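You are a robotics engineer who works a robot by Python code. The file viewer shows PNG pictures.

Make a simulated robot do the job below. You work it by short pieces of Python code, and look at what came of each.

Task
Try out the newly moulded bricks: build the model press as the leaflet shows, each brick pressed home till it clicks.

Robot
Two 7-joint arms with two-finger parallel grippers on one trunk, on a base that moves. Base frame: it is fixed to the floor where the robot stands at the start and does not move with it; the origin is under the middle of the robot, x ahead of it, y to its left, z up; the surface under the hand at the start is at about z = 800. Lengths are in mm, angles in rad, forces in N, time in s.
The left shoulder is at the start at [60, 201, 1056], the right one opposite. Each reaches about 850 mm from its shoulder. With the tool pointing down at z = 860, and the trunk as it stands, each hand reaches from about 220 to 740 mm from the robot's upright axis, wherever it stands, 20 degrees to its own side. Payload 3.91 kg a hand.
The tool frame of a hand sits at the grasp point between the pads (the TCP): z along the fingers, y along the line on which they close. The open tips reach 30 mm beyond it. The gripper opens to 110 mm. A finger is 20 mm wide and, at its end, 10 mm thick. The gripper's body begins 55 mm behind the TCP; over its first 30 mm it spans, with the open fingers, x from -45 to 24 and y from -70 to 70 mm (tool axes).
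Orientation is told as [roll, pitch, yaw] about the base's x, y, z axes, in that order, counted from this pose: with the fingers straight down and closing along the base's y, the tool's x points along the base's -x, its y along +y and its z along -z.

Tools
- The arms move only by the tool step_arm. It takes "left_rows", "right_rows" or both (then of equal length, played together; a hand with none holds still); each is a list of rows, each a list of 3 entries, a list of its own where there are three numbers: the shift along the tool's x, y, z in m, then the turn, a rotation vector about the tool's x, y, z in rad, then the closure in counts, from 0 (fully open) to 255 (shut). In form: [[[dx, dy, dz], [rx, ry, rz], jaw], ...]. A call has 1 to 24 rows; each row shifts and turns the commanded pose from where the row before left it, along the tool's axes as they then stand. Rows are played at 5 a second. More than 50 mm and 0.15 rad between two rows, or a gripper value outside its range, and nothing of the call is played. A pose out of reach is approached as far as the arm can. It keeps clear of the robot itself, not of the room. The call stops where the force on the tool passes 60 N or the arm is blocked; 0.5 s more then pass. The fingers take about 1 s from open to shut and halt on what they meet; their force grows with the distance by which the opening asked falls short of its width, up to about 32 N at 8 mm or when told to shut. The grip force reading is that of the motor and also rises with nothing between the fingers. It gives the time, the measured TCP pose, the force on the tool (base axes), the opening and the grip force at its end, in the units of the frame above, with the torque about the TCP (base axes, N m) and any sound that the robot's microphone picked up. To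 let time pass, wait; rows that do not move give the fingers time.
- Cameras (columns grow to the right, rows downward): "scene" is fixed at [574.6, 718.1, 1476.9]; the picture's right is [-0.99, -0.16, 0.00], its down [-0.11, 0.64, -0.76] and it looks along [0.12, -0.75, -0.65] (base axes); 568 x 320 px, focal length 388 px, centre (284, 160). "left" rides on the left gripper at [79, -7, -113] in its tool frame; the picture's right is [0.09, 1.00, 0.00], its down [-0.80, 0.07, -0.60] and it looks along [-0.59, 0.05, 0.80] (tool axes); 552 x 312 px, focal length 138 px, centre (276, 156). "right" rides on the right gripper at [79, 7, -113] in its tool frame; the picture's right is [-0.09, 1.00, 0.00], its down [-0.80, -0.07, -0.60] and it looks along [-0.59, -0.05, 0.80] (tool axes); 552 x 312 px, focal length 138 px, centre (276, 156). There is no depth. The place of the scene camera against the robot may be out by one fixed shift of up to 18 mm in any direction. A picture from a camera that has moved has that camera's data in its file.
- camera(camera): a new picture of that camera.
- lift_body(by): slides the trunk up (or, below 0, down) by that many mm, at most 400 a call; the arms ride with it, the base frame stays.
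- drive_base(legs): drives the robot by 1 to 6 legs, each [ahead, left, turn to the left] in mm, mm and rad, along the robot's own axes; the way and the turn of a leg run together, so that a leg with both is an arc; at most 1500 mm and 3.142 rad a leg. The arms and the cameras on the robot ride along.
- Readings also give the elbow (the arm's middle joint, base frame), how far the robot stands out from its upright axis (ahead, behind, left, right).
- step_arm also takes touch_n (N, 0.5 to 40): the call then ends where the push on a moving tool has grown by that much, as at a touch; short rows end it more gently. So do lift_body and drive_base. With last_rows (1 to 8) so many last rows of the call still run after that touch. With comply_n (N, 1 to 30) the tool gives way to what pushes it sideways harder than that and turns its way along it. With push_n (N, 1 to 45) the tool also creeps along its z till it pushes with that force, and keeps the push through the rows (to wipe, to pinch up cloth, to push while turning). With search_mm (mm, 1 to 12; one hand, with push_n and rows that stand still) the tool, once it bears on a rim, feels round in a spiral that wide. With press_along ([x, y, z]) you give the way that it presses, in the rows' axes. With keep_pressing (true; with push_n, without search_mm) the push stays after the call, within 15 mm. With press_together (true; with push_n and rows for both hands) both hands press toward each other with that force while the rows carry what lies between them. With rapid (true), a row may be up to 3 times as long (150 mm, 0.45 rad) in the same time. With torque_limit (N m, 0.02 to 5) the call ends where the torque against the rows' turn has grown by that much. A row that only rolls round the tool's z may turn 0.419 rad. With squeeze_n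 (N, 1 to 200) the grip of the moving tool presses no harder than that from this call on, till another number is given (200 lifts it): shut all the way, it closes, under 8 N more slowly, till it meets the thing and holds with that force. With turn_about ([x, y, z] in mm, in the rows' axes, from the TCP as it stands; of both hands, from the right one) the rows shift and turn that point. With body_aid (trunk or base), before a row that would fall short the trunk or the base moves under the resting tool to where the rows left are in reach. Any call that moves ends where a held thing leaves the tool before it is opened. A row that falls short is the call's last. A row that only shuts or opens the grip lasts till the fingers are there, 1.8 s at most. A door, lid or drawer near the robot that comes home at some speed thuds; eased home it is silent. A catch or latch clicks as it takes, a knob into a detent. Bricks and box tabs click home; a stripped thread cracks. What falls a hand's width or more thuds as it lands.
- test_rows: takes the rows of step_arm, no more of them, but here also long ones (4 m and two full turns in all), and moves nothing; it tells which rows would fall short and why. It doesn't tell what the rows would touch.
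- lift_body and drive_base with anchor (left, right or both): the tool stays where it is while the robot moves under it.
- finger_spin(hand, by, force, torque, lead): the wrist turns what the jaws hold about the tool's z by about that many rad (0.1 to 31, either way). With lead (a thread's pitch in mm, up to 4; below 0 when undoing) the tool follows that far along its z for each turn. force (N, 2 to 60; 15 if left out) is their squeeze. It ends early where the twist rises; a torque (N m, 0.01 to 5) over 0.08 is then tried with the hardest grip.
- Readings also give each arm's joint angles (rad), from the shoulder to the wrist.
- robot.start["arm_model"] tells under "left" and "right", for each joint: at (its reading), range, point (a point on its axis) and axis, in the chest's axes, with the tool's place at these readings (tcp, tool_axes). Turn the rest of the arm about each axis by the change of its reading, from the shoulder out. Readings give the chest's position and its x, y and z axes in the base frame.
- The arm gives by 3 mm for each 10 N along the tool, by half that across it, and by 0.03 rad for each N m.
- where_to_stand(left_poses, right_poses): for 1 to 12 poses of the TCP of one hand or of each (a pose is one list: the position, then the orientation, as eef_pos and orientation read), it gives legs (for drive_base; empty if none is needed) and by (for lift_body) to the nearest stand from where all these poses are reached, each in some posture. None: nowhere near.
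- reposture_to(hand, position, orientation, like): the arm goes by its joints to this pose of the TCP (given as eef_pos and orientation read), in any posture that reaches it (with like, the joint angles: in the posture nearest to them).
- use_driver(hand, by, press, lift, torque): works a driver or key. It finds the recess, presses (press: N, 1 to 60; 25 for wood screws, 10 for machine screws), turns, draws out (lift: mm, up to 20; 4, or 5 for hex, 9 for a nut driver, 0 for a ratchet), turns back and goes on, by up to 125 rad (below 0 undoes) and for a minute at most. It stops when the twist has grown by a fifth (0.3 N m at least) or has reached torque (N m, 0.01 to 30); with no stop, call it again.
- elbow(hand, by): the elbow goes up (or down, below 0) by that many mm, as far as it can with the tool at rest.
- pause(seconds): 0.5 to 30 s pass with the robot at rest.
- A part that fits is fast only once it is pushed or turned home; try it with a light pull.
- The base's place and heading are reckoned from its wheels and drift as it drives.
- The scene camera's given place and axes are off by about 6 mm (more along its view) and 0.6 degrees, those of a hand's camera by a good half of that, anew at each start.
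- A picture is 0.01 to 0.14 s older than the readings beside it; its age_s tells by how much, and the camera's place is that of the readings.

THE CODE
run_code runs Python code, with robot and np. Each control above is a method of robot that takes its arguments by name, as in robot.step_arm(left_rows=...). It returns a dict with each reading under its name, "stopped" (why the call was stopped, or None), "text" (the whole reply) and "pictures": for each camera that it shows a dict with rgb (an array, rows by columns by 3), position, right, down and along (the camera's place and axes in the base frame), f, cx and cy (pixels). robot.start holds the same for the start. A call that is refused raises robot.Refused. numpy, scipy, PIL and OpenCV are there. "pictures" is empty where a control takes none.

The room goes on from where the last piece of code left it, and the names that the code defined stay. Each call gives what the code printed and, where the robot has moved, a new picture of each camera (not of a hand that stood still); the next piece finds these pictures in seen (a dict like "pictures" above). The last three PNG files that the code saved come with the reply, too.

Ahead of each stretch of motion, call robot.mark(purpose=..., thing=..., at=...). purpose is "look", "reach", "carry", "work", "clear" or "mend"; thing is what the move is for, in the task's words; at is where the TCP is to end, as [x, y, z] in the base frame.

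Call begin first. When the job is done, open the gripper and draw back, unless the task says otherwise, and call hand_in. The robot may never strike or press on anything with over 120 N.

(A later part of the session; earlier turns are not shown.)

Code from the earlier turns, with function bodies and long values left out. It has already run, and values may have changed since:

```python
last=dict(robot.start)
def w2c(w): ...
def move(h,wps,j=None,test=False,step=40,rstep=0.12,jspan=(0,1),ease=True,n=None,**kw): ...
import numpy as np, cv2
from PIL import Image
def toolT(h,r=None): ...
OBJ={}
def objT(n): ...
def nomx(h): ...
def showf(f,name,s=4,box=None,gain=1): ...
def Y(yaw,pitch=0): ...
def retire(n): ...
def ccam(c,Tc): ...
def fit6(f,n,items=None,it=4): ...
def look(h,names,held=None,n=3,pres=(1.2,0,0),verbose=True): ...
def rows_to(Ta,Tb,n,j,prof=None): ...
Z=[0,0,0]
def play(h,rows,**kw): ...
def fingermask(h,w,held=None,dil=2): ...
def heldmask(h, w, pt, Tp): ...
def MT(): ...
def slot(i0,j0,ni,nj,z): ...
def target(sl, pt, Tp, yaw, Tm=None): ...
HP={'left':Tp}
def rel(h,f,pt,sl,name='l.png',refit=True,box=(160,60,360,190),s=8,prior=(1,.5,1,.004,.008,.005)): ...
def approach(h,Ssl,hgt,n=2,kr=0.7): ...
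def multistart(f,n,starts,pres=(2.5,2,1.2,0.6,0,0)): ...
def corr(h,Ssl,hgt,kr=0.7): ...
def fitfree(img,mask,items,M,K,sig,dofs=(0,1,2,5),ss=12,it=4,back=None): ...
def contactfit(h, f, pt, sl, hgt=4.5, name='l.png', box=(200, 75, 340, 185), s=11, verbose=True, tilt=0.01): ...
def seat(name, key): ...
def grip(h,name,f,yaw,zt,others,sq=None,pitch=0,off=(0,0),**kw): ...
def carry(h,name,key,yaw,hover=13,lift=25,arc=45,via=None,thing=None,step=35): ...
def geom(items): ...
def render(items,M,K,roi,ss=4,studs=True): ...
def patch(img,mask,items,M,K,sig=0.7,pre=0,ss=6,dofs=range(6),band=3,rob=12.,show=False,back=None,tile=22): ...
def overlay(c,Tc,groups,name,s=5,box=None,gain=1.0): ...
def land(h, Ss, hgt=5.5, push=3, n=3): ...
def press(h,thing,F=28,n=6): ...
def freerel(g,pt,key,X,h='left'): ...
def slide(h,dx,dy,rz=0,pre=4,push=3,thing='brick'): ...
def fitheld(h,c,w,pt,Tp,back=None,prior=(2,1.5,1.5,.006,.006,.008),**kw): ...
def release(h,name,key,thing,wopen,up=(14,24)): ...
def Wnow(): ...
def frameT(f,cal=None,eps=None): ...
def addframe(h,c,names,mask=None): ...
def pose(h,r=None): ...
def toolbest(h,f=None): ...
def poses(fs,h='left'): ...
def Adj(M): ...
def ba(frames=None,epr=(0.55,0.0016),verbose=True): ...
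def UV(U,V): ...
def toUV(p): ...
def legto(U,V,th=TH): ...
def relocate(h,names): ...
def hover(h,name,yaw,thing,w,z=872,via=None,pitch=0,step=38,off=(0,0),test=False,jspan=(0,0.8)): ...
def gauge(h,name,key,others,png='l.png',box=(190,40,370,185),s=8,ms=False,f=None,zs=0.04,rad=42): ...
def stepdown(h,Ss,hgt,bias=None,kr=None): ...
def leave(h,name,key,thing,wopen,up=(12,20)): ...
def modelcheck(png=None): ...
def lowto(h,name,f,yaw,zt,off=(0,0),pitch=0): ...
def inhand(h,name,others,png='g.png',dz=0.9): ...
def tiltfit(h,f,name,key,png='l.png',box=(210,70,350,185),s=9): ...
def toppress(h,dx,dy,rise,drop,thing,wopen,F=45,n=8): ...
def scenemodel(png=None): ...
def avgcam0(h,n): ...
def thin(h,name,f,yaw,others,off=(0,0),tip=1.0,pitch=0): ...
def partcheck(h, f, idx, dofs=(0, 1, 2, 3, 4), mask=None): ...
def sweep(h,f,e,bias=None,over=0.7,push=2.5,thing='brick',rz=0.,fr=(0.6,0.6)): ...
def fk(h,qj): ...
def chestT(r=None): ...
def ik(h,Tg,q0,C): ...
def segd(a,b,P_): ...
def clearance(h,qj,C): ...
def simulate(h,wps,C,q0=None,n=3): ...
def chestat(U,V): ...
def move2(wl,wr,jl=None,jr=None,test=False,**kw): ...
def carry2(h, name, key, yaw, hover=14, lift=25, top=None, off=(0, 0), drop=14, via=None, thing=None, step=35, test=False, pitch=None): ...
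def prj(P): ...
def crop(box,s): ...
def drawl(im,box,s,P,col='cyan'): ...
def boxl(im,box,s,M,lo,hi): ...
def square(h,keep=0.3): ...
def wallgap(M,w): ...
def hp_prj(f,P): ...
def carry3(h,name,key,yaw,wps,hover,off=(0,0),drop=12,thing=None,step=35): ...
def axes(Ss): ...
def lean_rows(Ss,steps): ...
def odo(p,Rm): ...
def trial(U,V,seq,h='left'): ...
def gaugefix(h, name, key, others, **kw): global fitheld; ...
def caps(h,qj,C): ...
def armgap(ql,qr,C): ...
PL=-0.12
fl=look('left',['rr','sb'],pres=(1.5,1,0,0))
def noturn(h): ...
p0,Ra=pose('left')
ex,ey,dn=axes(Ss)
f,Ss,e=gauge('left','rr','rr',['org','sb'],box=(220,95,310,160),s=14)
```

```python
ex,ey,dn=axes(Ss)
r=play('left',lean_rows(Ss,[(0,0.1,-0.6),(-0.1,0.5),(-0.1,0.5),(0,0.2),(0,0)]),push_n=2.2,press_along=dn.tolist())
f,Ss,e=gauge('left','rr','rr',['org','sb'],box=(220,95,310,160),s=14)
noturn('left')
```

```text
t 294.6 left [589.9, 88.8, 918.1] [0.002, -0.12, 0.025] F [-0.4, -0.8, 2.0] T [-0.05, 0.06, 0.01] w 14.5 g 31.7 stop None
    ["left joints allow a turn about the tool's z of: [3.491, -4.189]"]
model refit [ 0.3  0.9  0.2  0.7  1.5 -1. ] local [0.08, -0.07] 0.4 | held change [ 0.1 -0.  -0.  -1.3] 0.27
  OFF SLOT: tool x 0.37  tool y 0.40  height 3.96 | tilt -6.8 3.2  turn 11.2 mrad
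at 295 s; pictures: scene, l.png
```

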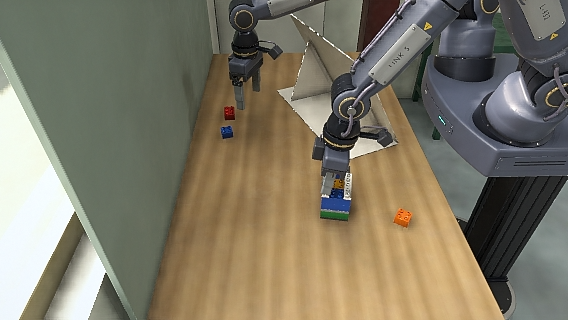

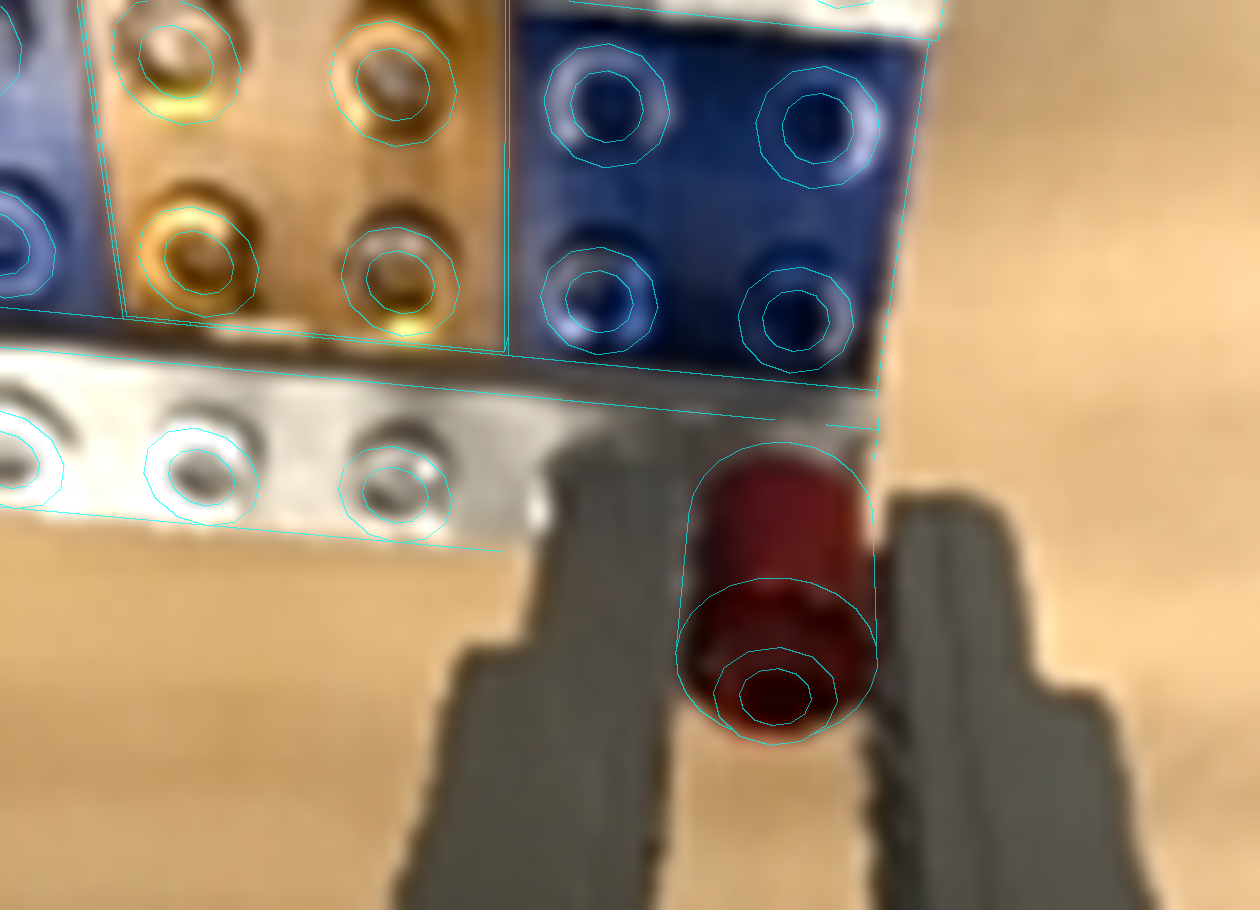

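```python
robot.mark(purpose='work',thing='red round 1x1 brick',at=(toolT('left')[:3,3]-[0,0,3]).round().tolist())
pa=np.array([0.09,0,1.]); pa/=np.linalg.norm(pa)
r=play('left',[[Z,Z,255]]*6,push_n=14,press_along=pa.tolist())
f,Ss,e=gauge('left','rr','rr',['org','sb'],box=(220,95,310,160),s=14)
noturn('left')
```

```text
t 296.0 left [589.3, 88.6, 913.4] [0.002, -0.12, 0.024] F [-2.2, -1.0, 15.8] T [-0.08, 0.08, -0.01] w 14.5 g 32.0 stop None
    ["left joints allow a turn about the tool's z of: [3.491, -4.189]", 'heard: click']
model refit [ 0.3  0.1  0.2  0.7  1.6 -3.6] local [0.1, -0.05] 0.38 | held change [ 0.1  0.  -0.   2. ] 0.26
  OFF SLOT: tool x 0.67  tool y 0.25  height -0.06 | tilt -6.2 4.4  turn 16.8 mrad
at 296 s; pictures: scene, left, l.png
```

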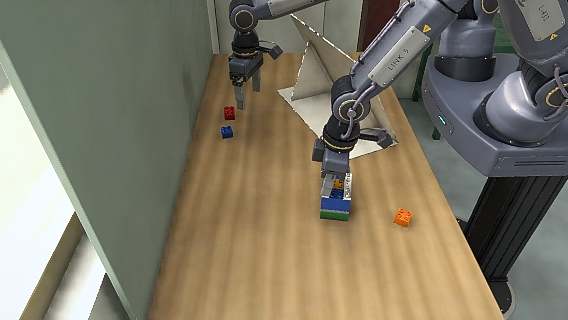

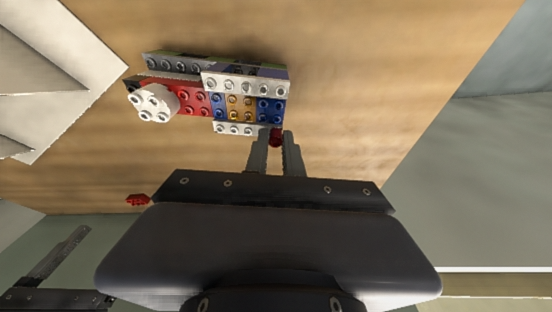

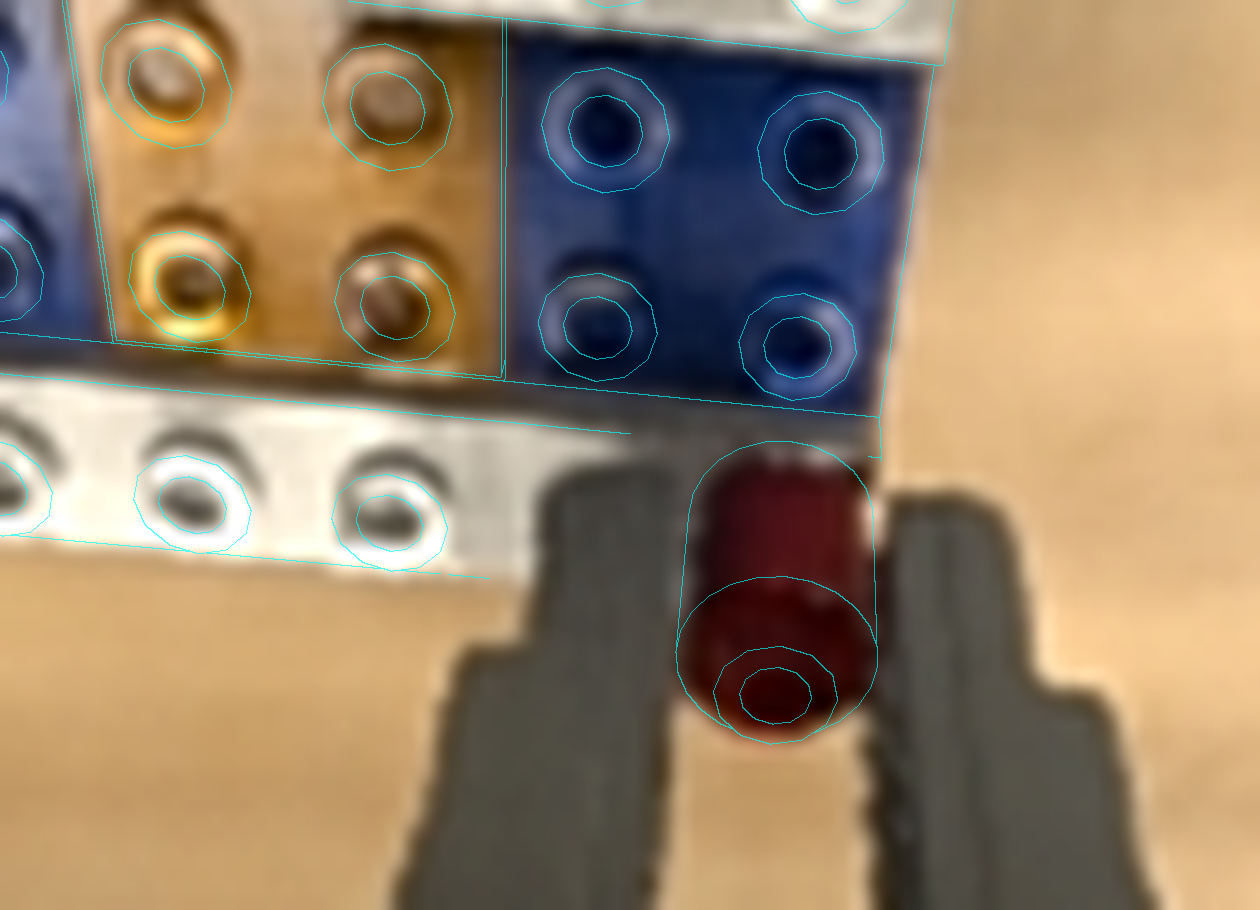

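```python
F=max(0,last['left_contact_force'][2]); j=w2c(30); ex,ey,dn=axes(Ss)
robot.mark(purpose='clear',thing='red round 1x1 brick',at=(toolT('left')[:3,3]+[0,0,30]).round().tolist())
r=play('left',[[(-0.00029*F*pa).tolist(),Z,255],[Z,Z,j],[(-0.012*dn).tolist(),Z,j],[(-0.018*dn).tolist(),Z,j]]); seat('rr','rr')
fk_=look('left',['base'],pres=(1.5,1,0,0),verbose=False)
showf(fk_,'k.png',8,(130,50,320,170))
n=len(fk_['items']['base'])
for i in range(n-7,n): partcheck('left',fk_,i,dofs=(2,))
yo=OBJ['org']['q'][2]-np.pi; print(yo)
r=hover('left','org',yo,'orange 2x2 brick',48,z=868,via=[((490,84,935),Y(-0.18,-0.04))],jspan=(0.2,0.9))
fl=look('left',['org'],pres=(1.5,1,0,0))
showf(fl,'l.png',10,(226,80,336,170))
scenemodel('s.png')
print({k:OBJ[k]['q'].round(3).tolist() for k in ['base','org']})
```

```text
t 297.6 left [590.9, 87.6, 943.4] [0.0, -0.119, 0.024] F [-0.8, 0.2, -0.9] T [-0.01, 0.0, 0.01] w 30.4 g 0.1 stop None
    ["left joints allow a turn about the tool's z of: [3.491, -4.189]"]
b24B against its slot [-0.  -0.   0.3  0.   0.   0. ] pixels 727
b14A against its slot [-0.   0.   0.7  0.   0.   0. ] pixels 385
blk against its slot [-0.   0.  -0.2  0.   0.   0. ] pixels 220
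w15B against its slot [ 0.   0.   0.3  0.  -0.  -0. ] pixels 734
w15A against its slot [ 0.  -0.   0.5  0.  -0.  -0. ] pixels 1376
wr against its slot [ 0.   0.   0.1  0.  -0.  -0. ] pixels 1095
rr against its slot [ 0.  -0.  -0.4  0.  -0.  -0. ] pixels 219
-0.36452079051958775
t 300.7 left [410.3, 74.5, 869.1] [-0.002, -0.001, -0.375] F [-0.7, -0.2, 0.0] T [0.0, 0.03, -0.03] w 48.3 g 0.1 stop None
    ["left joints allow a turn about the tool's z of: [3.491, -5.236]"]
cal [ 0.9  1.6  1.8  1.4 -0.2 -1.2] [ 2.6 -1.7  2.1 -2.1  4.4 -5.6] TZ 799.33 drift [-0.7 -0.  -0.8 -0.5 -1.   9.2] chi2 3.6 39.4
eps [ 0.  -0.5 -0.4  1.3  0.1  0.3] {'org': 0.25}
model in scene picture [568.431, 21.133, 1.591] moved [1.292, -0.877, -0.001] cost 0.67
{'base': [568.431, 21.133, 1.591], 'org': [410.095, 76.487, 2.777]}
at 301 s; pictures: scene, left, k.png, l.png, s.png
```

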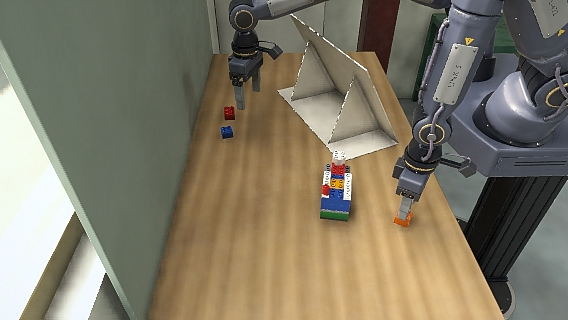

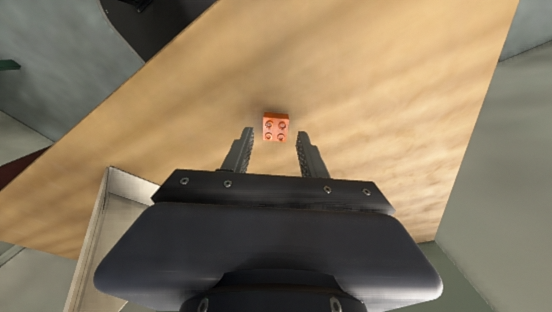

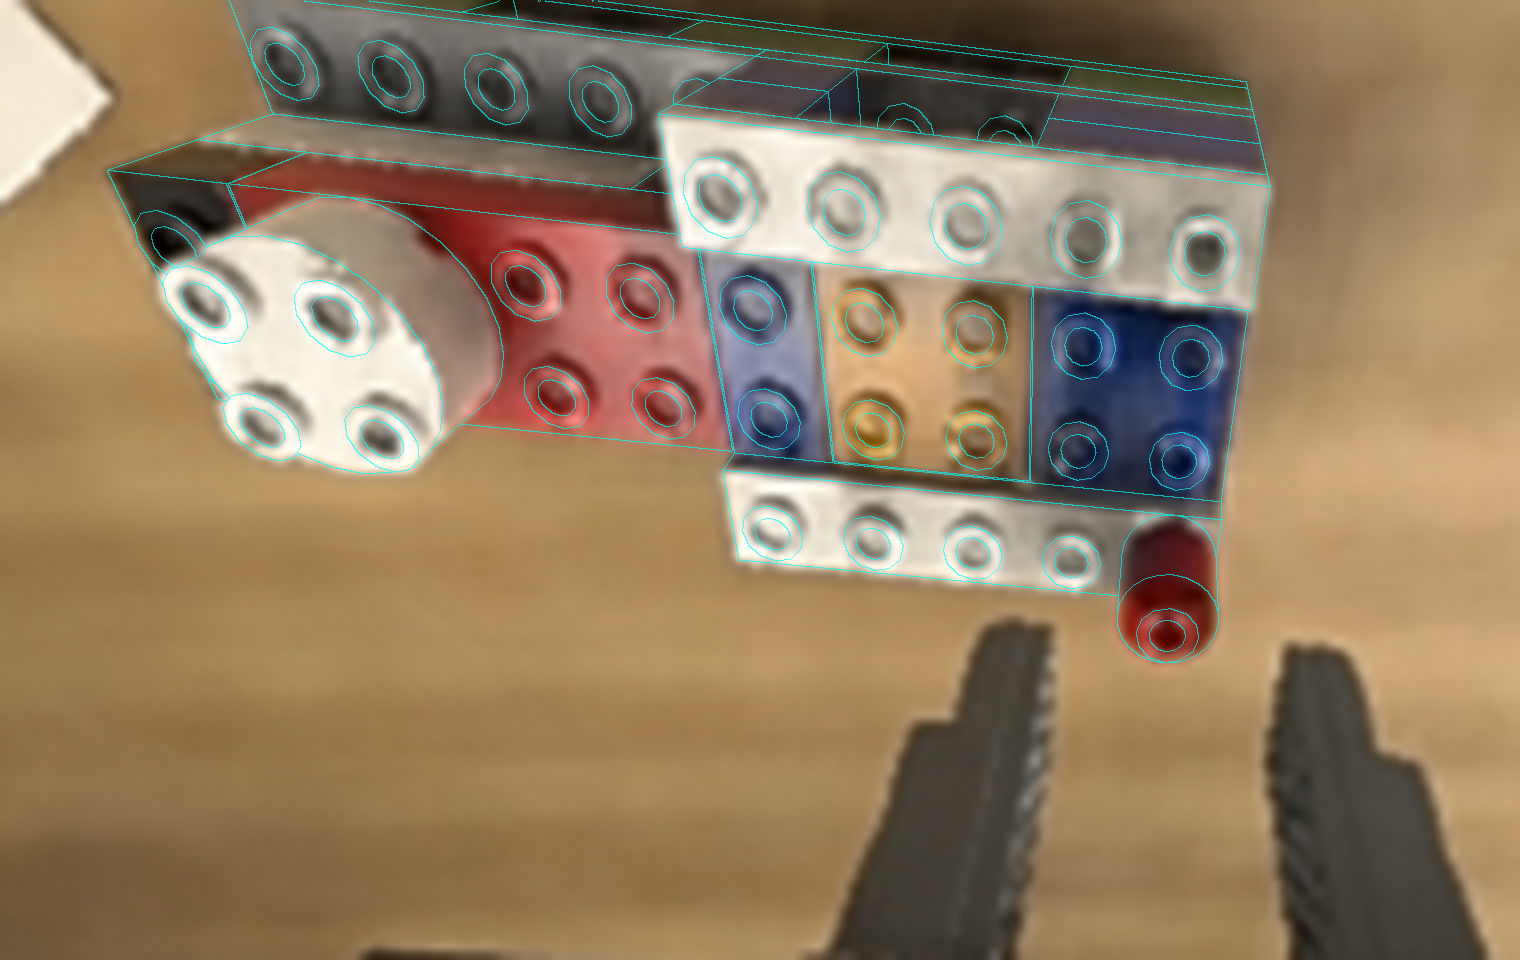

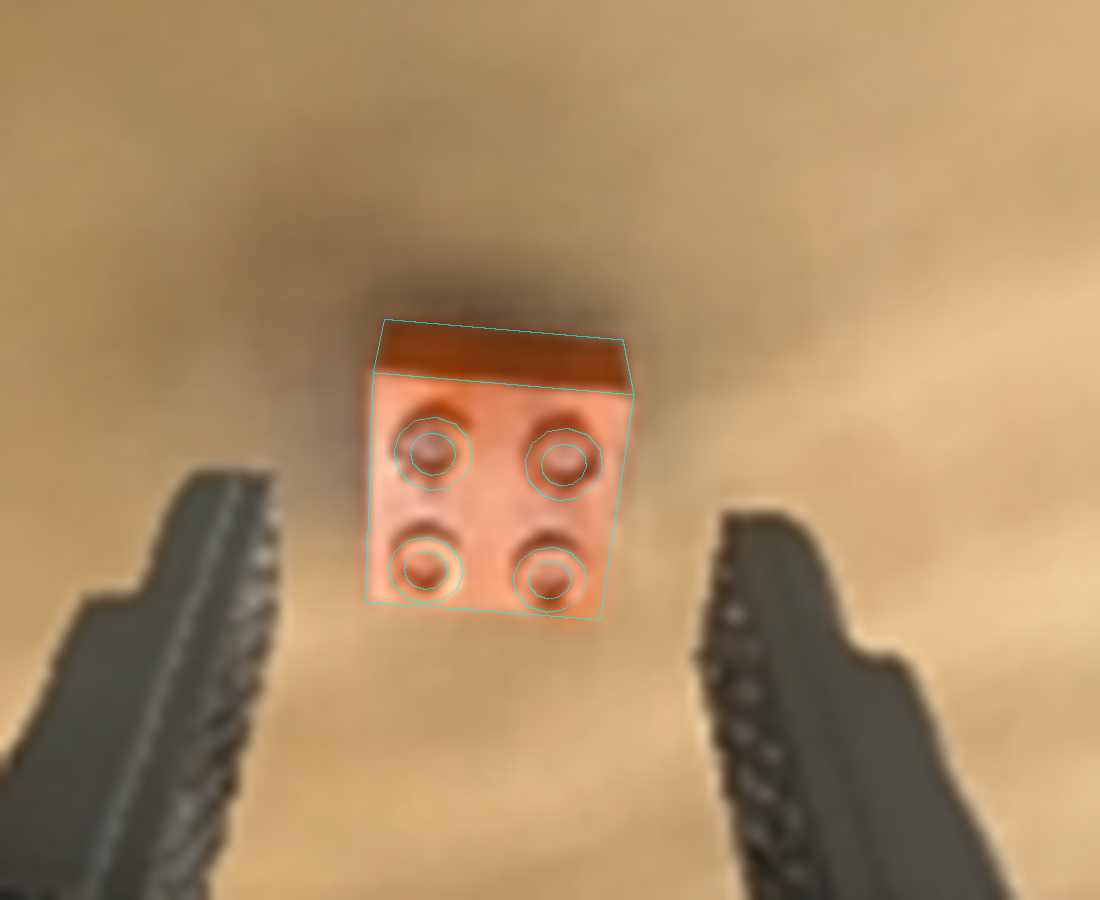

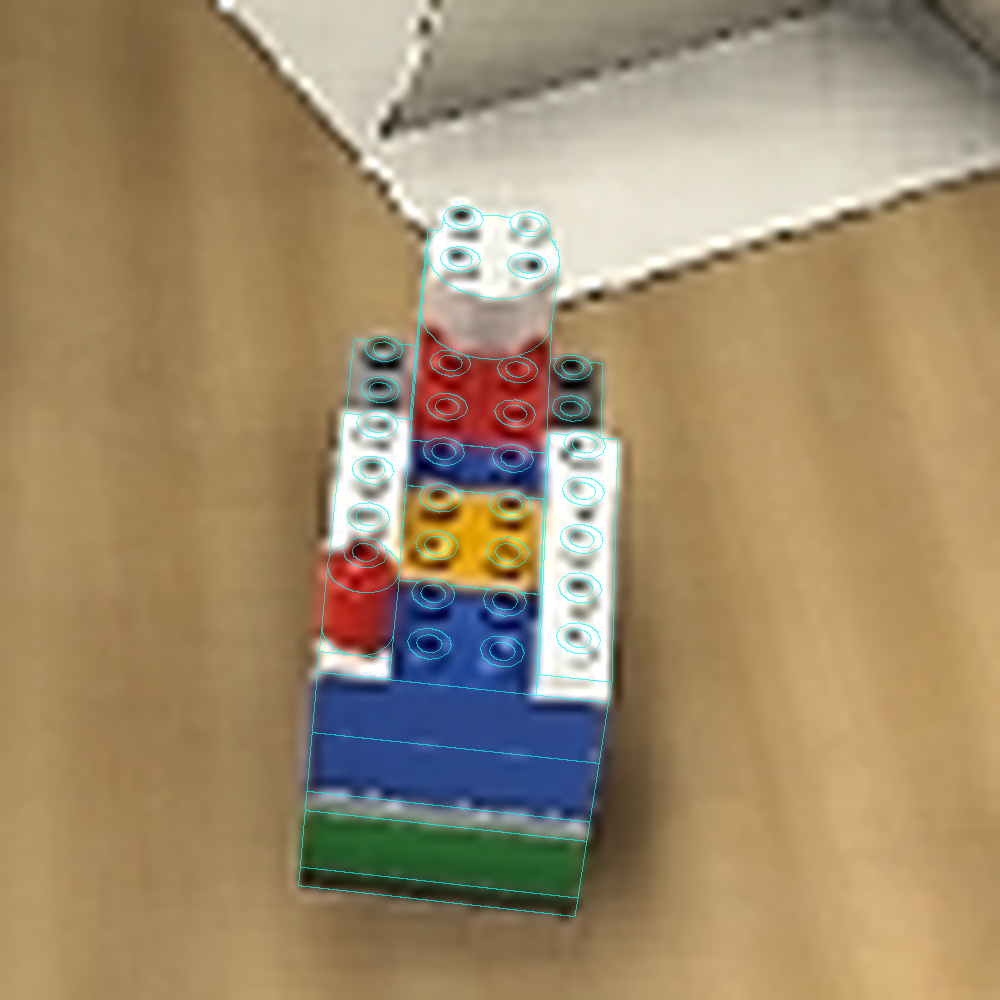

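```python
robot.mark(purpose='reach',thing='orange 2x2 brick',at=[410,76,836])
g=grip('left','org',fl,OBJ['org']['q'][2]-np.pi,36.5,['base'][:0]+['sb'])
assert 28<last['left_width']<33
print(HP['left'])
```

```text
t 302.8 left [411.5, 73.4, 833.2] [0.003, -0.004, -0.374] F [0.8, -0.6, 3.4] T [-0.08, -0.01, 0.0] w 30.8 g 32.1 stop None
    ["left joints allow a turn about the tool's z of: [3.84, -5.411]"]
held org in tool [1.15, 0.22, 32.53] turn 0.001 cost 0.27 tool z 832.7 | free fit [-0.18, 0.25, 34.84] sd z 0.41
[[ 1.   0.  -0.   1.1]
 [ 0.  -1.   0.   0.2]
 [-0.  -0.  -1.  32.5]
 [ 0.   0.   0.   1. ]]
at 303 s; pictures: scene, left, g.png
```

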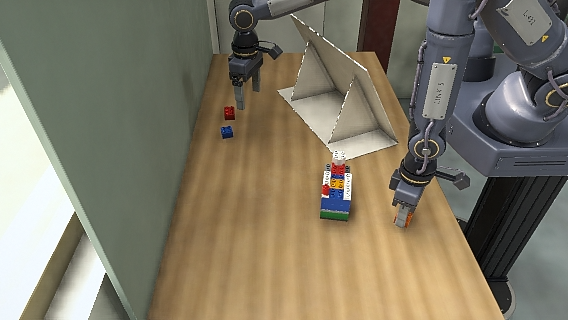

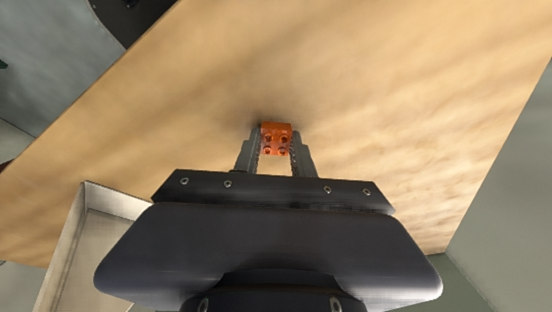

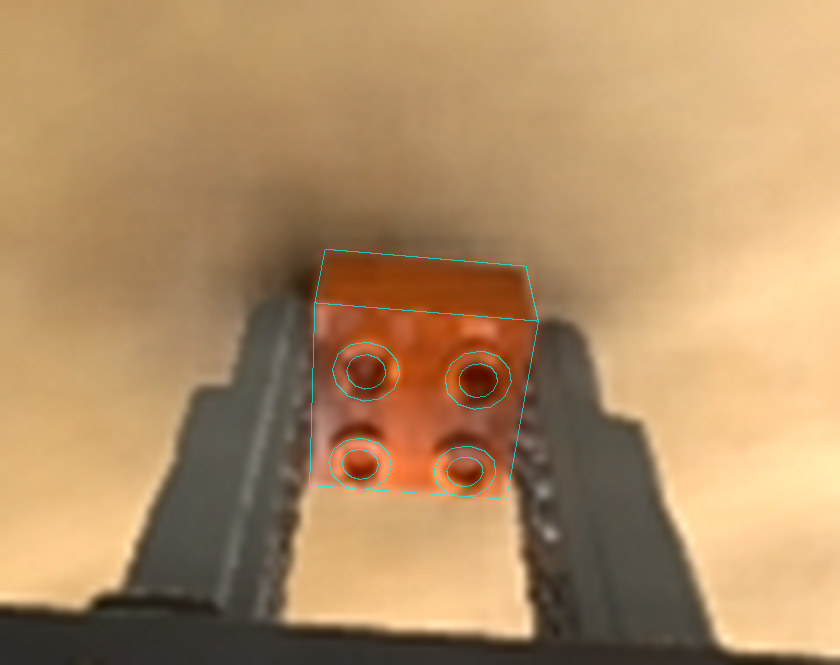

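```python
X=HP['left'].copy(); X[:3,3]=[0.65,0.3,33.4]; HP['left']=X
p0,Ra=pose('left')
r=carry3('left','org','org',0.02,[(p0+[2,-1,40],Ra),((485,18,940),Y(-0.18))],hover=15,drop=10,thing='orange 2x2 brick',step=36)
f,Ss,e=gauge('left','org','org',['sb'],ms=True,box=(225,85,375,180),s=10)
square('left',0.5)
```

```text
target [569.9 -27.3 922.3] [ 5.4 -4.3 21.4]
t 305.2 left [571.8, -33.8, 938.7] [0.01, -0.002, 0.006] F [-0.5, 0.1, 0.3] T [-0.01, 0.03, -0.01] w 30.8 g 32.4 stop None
    ["left joints allow a turn about the tool's z of: [3.84, -3.84]"]
model refit [ 0.1  0.4  0.1 -0.5 -0.8  0.9] local [-0.04, 0.02] 0.36 | held change [-0.  -0.2 -0.  -4.3] 0.25
  OFF SLOT: tool x -1.47  tool y -1.09  height 15.29 | tilt -1.6 -0.2  turn -13.0 mrad
at 305 s; pictures: scene, left, l.png
```

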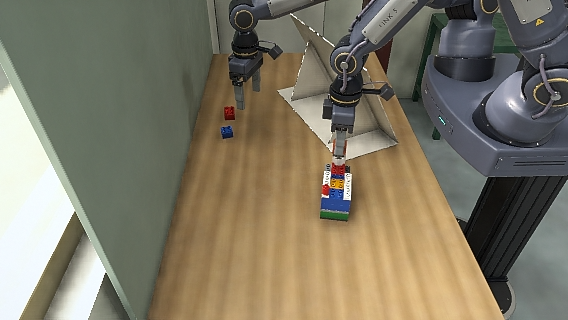

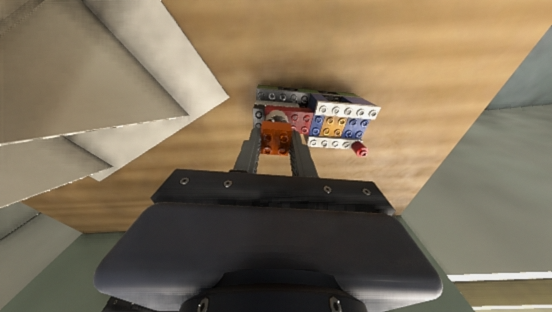

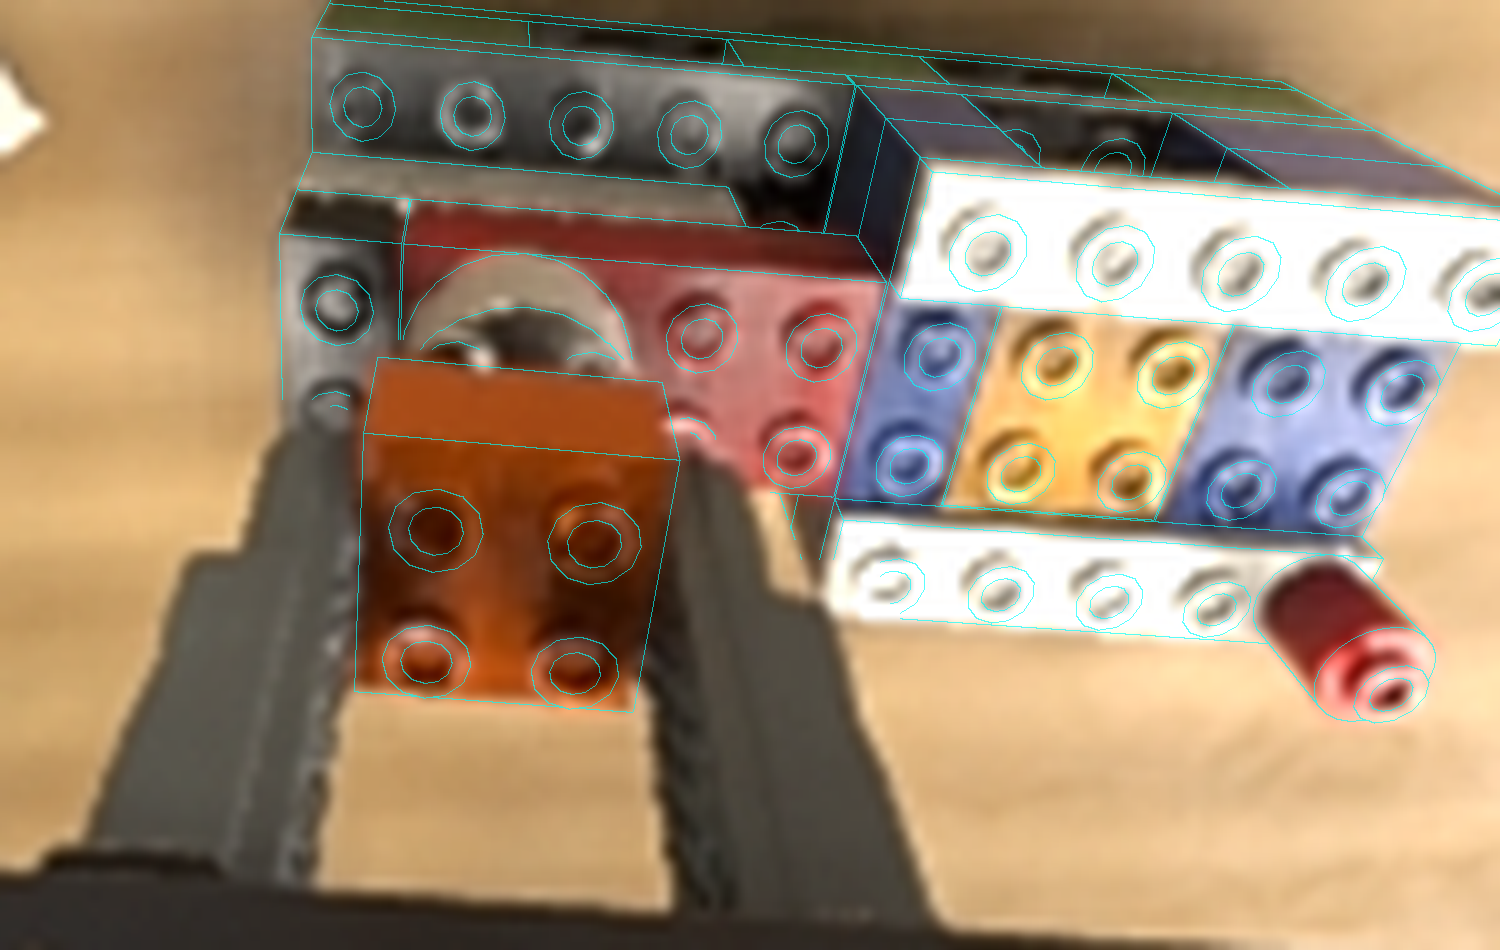

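```python
r=stepdown('left',Ss,7.3,bias=(-0.4,-0.3))
f,Ss,e=gauge('left','org','org',['sb'],png=None)
square('left',0.5)
```

```text
t 305.8 left [571.0, -31.9, 929.3] [0.01, 0.002, 0.019] F [0.2, -0.4, -0.5] T [0.01, 0.03, 0.01] w 30.8 g 31.8 stop None
    ["left joints allow a turn about the tool's z of: [3.84, -3.84]"]
model refit [ 0.4  0.2  0.8  0.6 -2.1 -0.3] local [-0.09, -0.01] 0.37 | held change [ 0.   0.1 -0.   0. ] 0.28
  OFF SLOT: tool x 0.04  tool y -1.10  height 7.26 | tilt -1.9 -3.5  turn 3.6 mrad
at 306 s; pictures: scene, left
```

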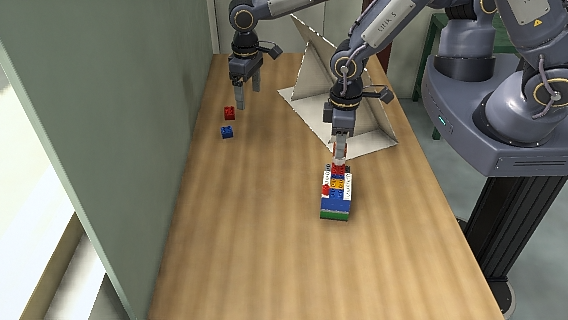

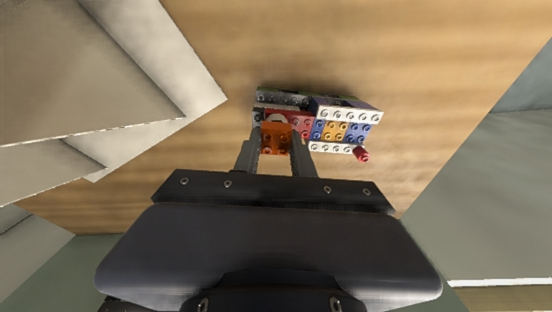

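```python
r=sweep('left',f,e,bias=(-0.1,0.1),thing='orange 2x2 brick',over=0.3,fr=(0.6,0.6))
f,Ss,e=gauge('left','org','org',['sb'],png=None)
square('left',0.5)
```

```text
t 307.6 left [571.2, -32.7, 927.6] [0.008, 0.002, 0.019] F [-0.3, 0.1, 2.5] T [-0.05, 0.01, 0.0] w 30.8 g 32.1 stop None
    ["left joints allow a turn about the tool's z of: [3.84, -3.84]"]
model refit [-0.1  0.4  0.2  0.7 -0.6  0.7] local [-0.05, 0.01] 0.39 | held change [ 0.   0.1 -0.   4.6] 0.3
  OFF SLOT: tool x -0.94  tool y -0.00  height 4.49 | tilt 0.9 -2.7  turn 10.2 mrad
at 308 s; pictures: scene
```

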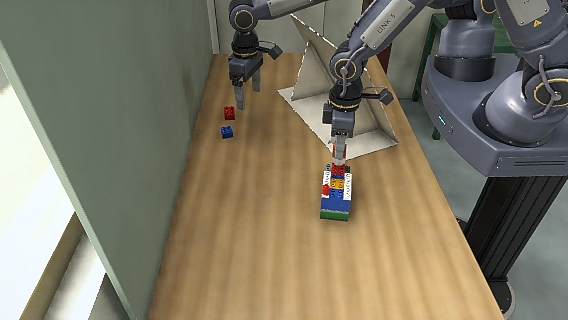

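```python
r=play('left',[[[0.0005,0,0],Z,255],[[0.0004,0,0],Z,255],[[0.0003,0,0],Z,255],[Z,Z,255]],push_n=2.3)
f,Ss,e=gauge('left','org','org',['sb'],png=None)
square('left',0.5)
```

```text
t 308.6 left [569.9, -31.4, 926.4] [0.008, 0.0, 0.019] F [-0.3, -1.6, 0.9] T [-0.04, -0.02, 0.01] w 30.8 g 31.9 stop None
    ["left joints allow a turn about the tool's z of: [3.84, -3.84]"]
model refit [ 0.8  0.4  0.6  0.  -1.6  0. ] local [-0.08, -0.01] 0.38 | held change [ 0.  -0.1 -0.   0.2] 0.26
  OFF SLOT: tool x 0.27  tool y 0.36  height 4.51 | tilt 0.5 -0.9  turn 8.4 mrad
at 309 s; pictures: scene
```

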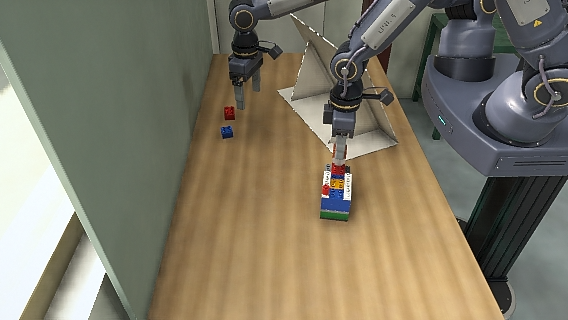

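```python
r=press('left','orange 2x2 brick',25,6)
f,Ss,e=gauge('left','org','org',['sb'],box=(225,85,375,180),s=10,zs=0.3)
```

```text
t 310.2 left [569.8, -31.7, 923.2] [0.009, 0.001, 0.018] F [-4.2, 0.8, 23.7] T [-0.03, 0.15, -0.06] w 30.8 g 32.7 stop None
    ["left joints allow a turn about the tool's z of: [3.84, -3.84]", 'heard: click']
mean [-2.62, 0.5, 19.4]
model refit [-0.1  0.3  0.1  0.5 -0.8  0.8] local [-0.05, 0.03] 0.38 | held change [-0.4  0.  -0.5  0.7] 0.25
  OFF SLOT: tool x -0.24  tool y 0.03  height -0.47 | tilt -1.4 -3.9  turn 5.3 mrad
at 310 s; pictures: scene, left, l.png
```

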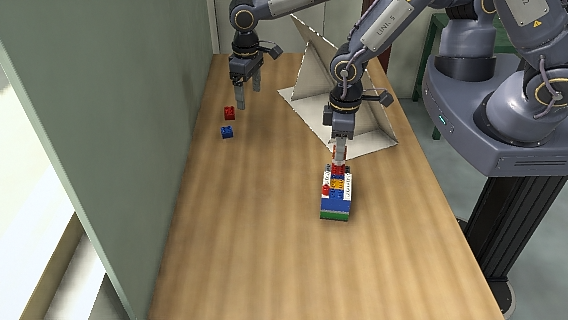

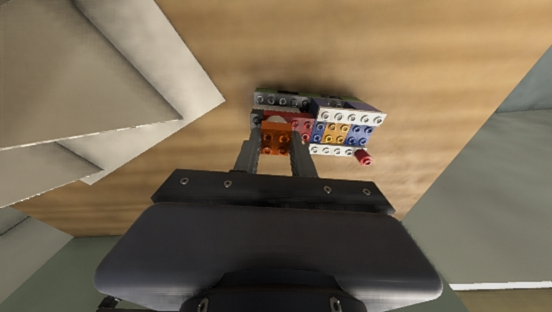

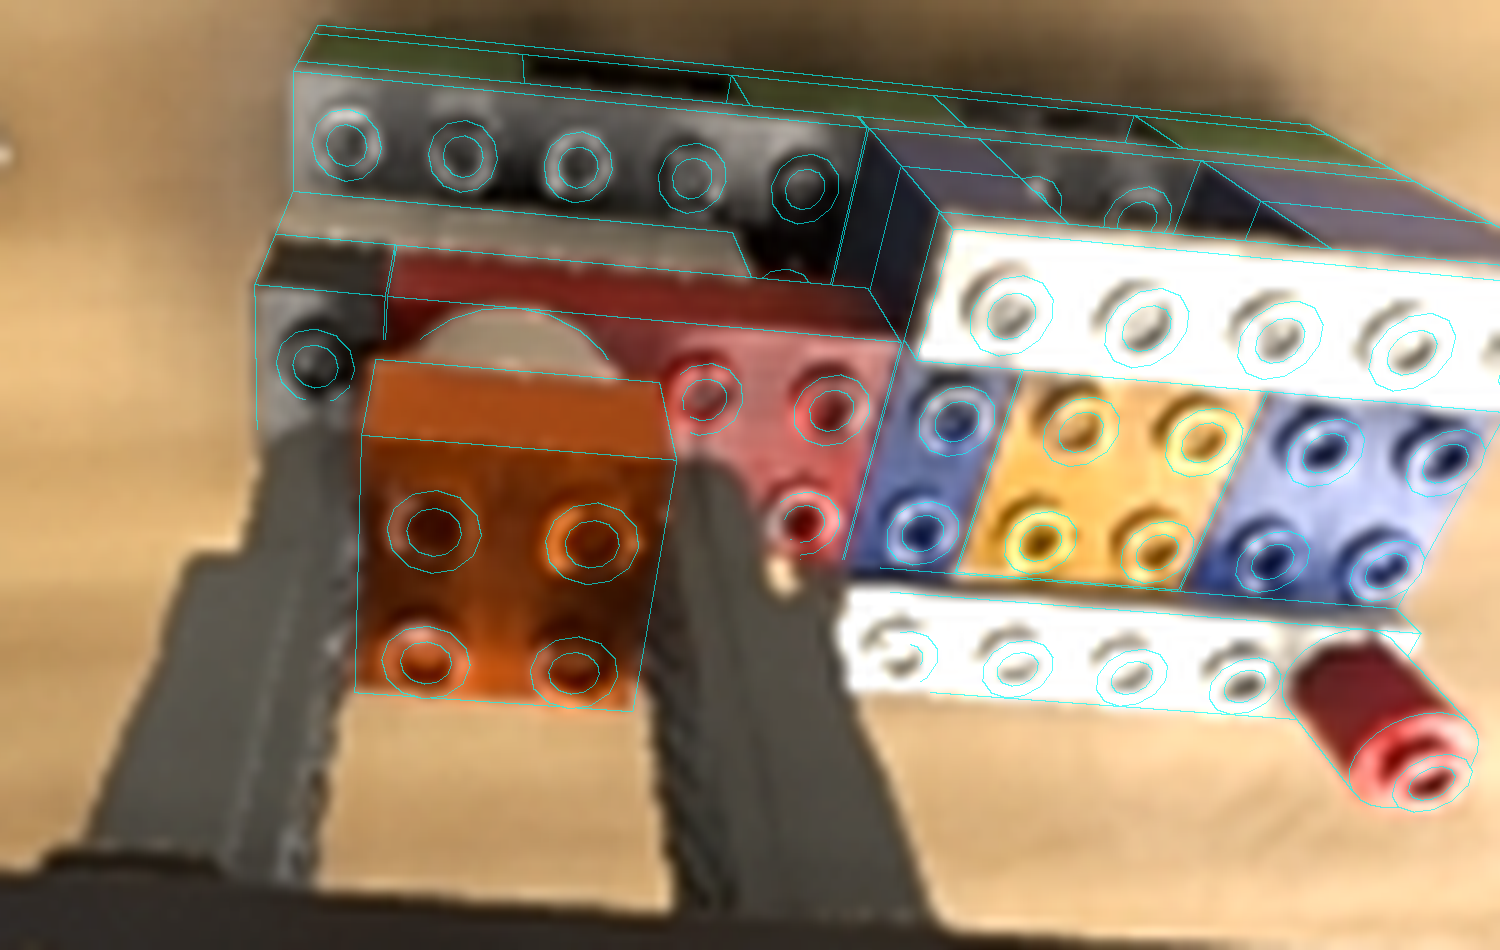

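```python
F=max(0,last['left_contact_force'][2]); j=w2c(46)
robot.mark(purpose='clear',thing='orange 2x2 brick',at=[450,40,990])
r=play('left',[[[0,0,-0.00032*F],Z,255],[Z,Z,j],[[0,0,-0.012],Z,j],[[0,0,-0.018],Z,j]]); seat('org','org')
fk_=look('left',['base'],pres=(1.5,1,0,0),verbose=False)
showf(fk_,'k.png',9,(230,70,390,175))
n=len(fk_['items']['base'])
for i in range(n-9,n):
    try: partcheck('left',fk_,i,dofs=(2,))
    except Exception as ex: print(i,'hidden')
r=move('left',[((530,-10,978),Y(0.01)),((450,40,990),Y(0.0))],j=w2c(90),step=40)
scenemodel('s.png')
c=avgcam0('scene',5); Image.fromarray(c['rgb']).crop((295,125,385,230)).resize((900,1050),Image.BICUBIC).save('s0.png')
```

```text
t 311.8 left [568.8, -30.2, 951.1] [0.009, 0.001, 0.018] F [-0.5, 0.4, -1.4] T [0.01, 0.01, 0.0] w 45.8 g 0.1 stop None
    ["left joints allow a turn about the tool's z of: [3.84, -3.84]"]
red against its slot [-0.   0.  -0.2  0.   0.  -0. ] pixels 574
b24B against its slot [-0.   0.   0.1 -0.  -0.  -0. ] pixels 456
b14A against its slot [-0.   0.  -0.2 -0.  -0.  -0. ] pixels 271
blk against its slot [-0.   0.  -0.1 -0.  -0.  -0. ] pixels 251
w15B against its slot [-0.   0.  -0.1  0.   0.  -0. ] pixels 388
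w15A against its slot [-0.   0.   0.1  0.   0.  -0. ] pixels 833
17 hidden
rr against its slot [-0.   0.  -0.1  0.   0.  -0. ] pixels 196
org against its slot [ 0.  -0.  -0.4  0.   0.  -0. ] pixels 800
t 313.2 left [453.5, 34.8, 989.3] [-0.005, -0.006, -0.003] F [-0.2, -0.2, -0.4] T [-0.01, -0.03, 0.0] w 89.9 g 0.0 stop None
    ["left joints allow a turn about the tool's z of: [3.491, -4.363]"]
model in scene picture [569.156, 22.069, 1.594] moved [0.85, -0.439, 0.001] cost 0.68
at 313 s; pictures: scene, left, k.png, s.png, s0.png
```

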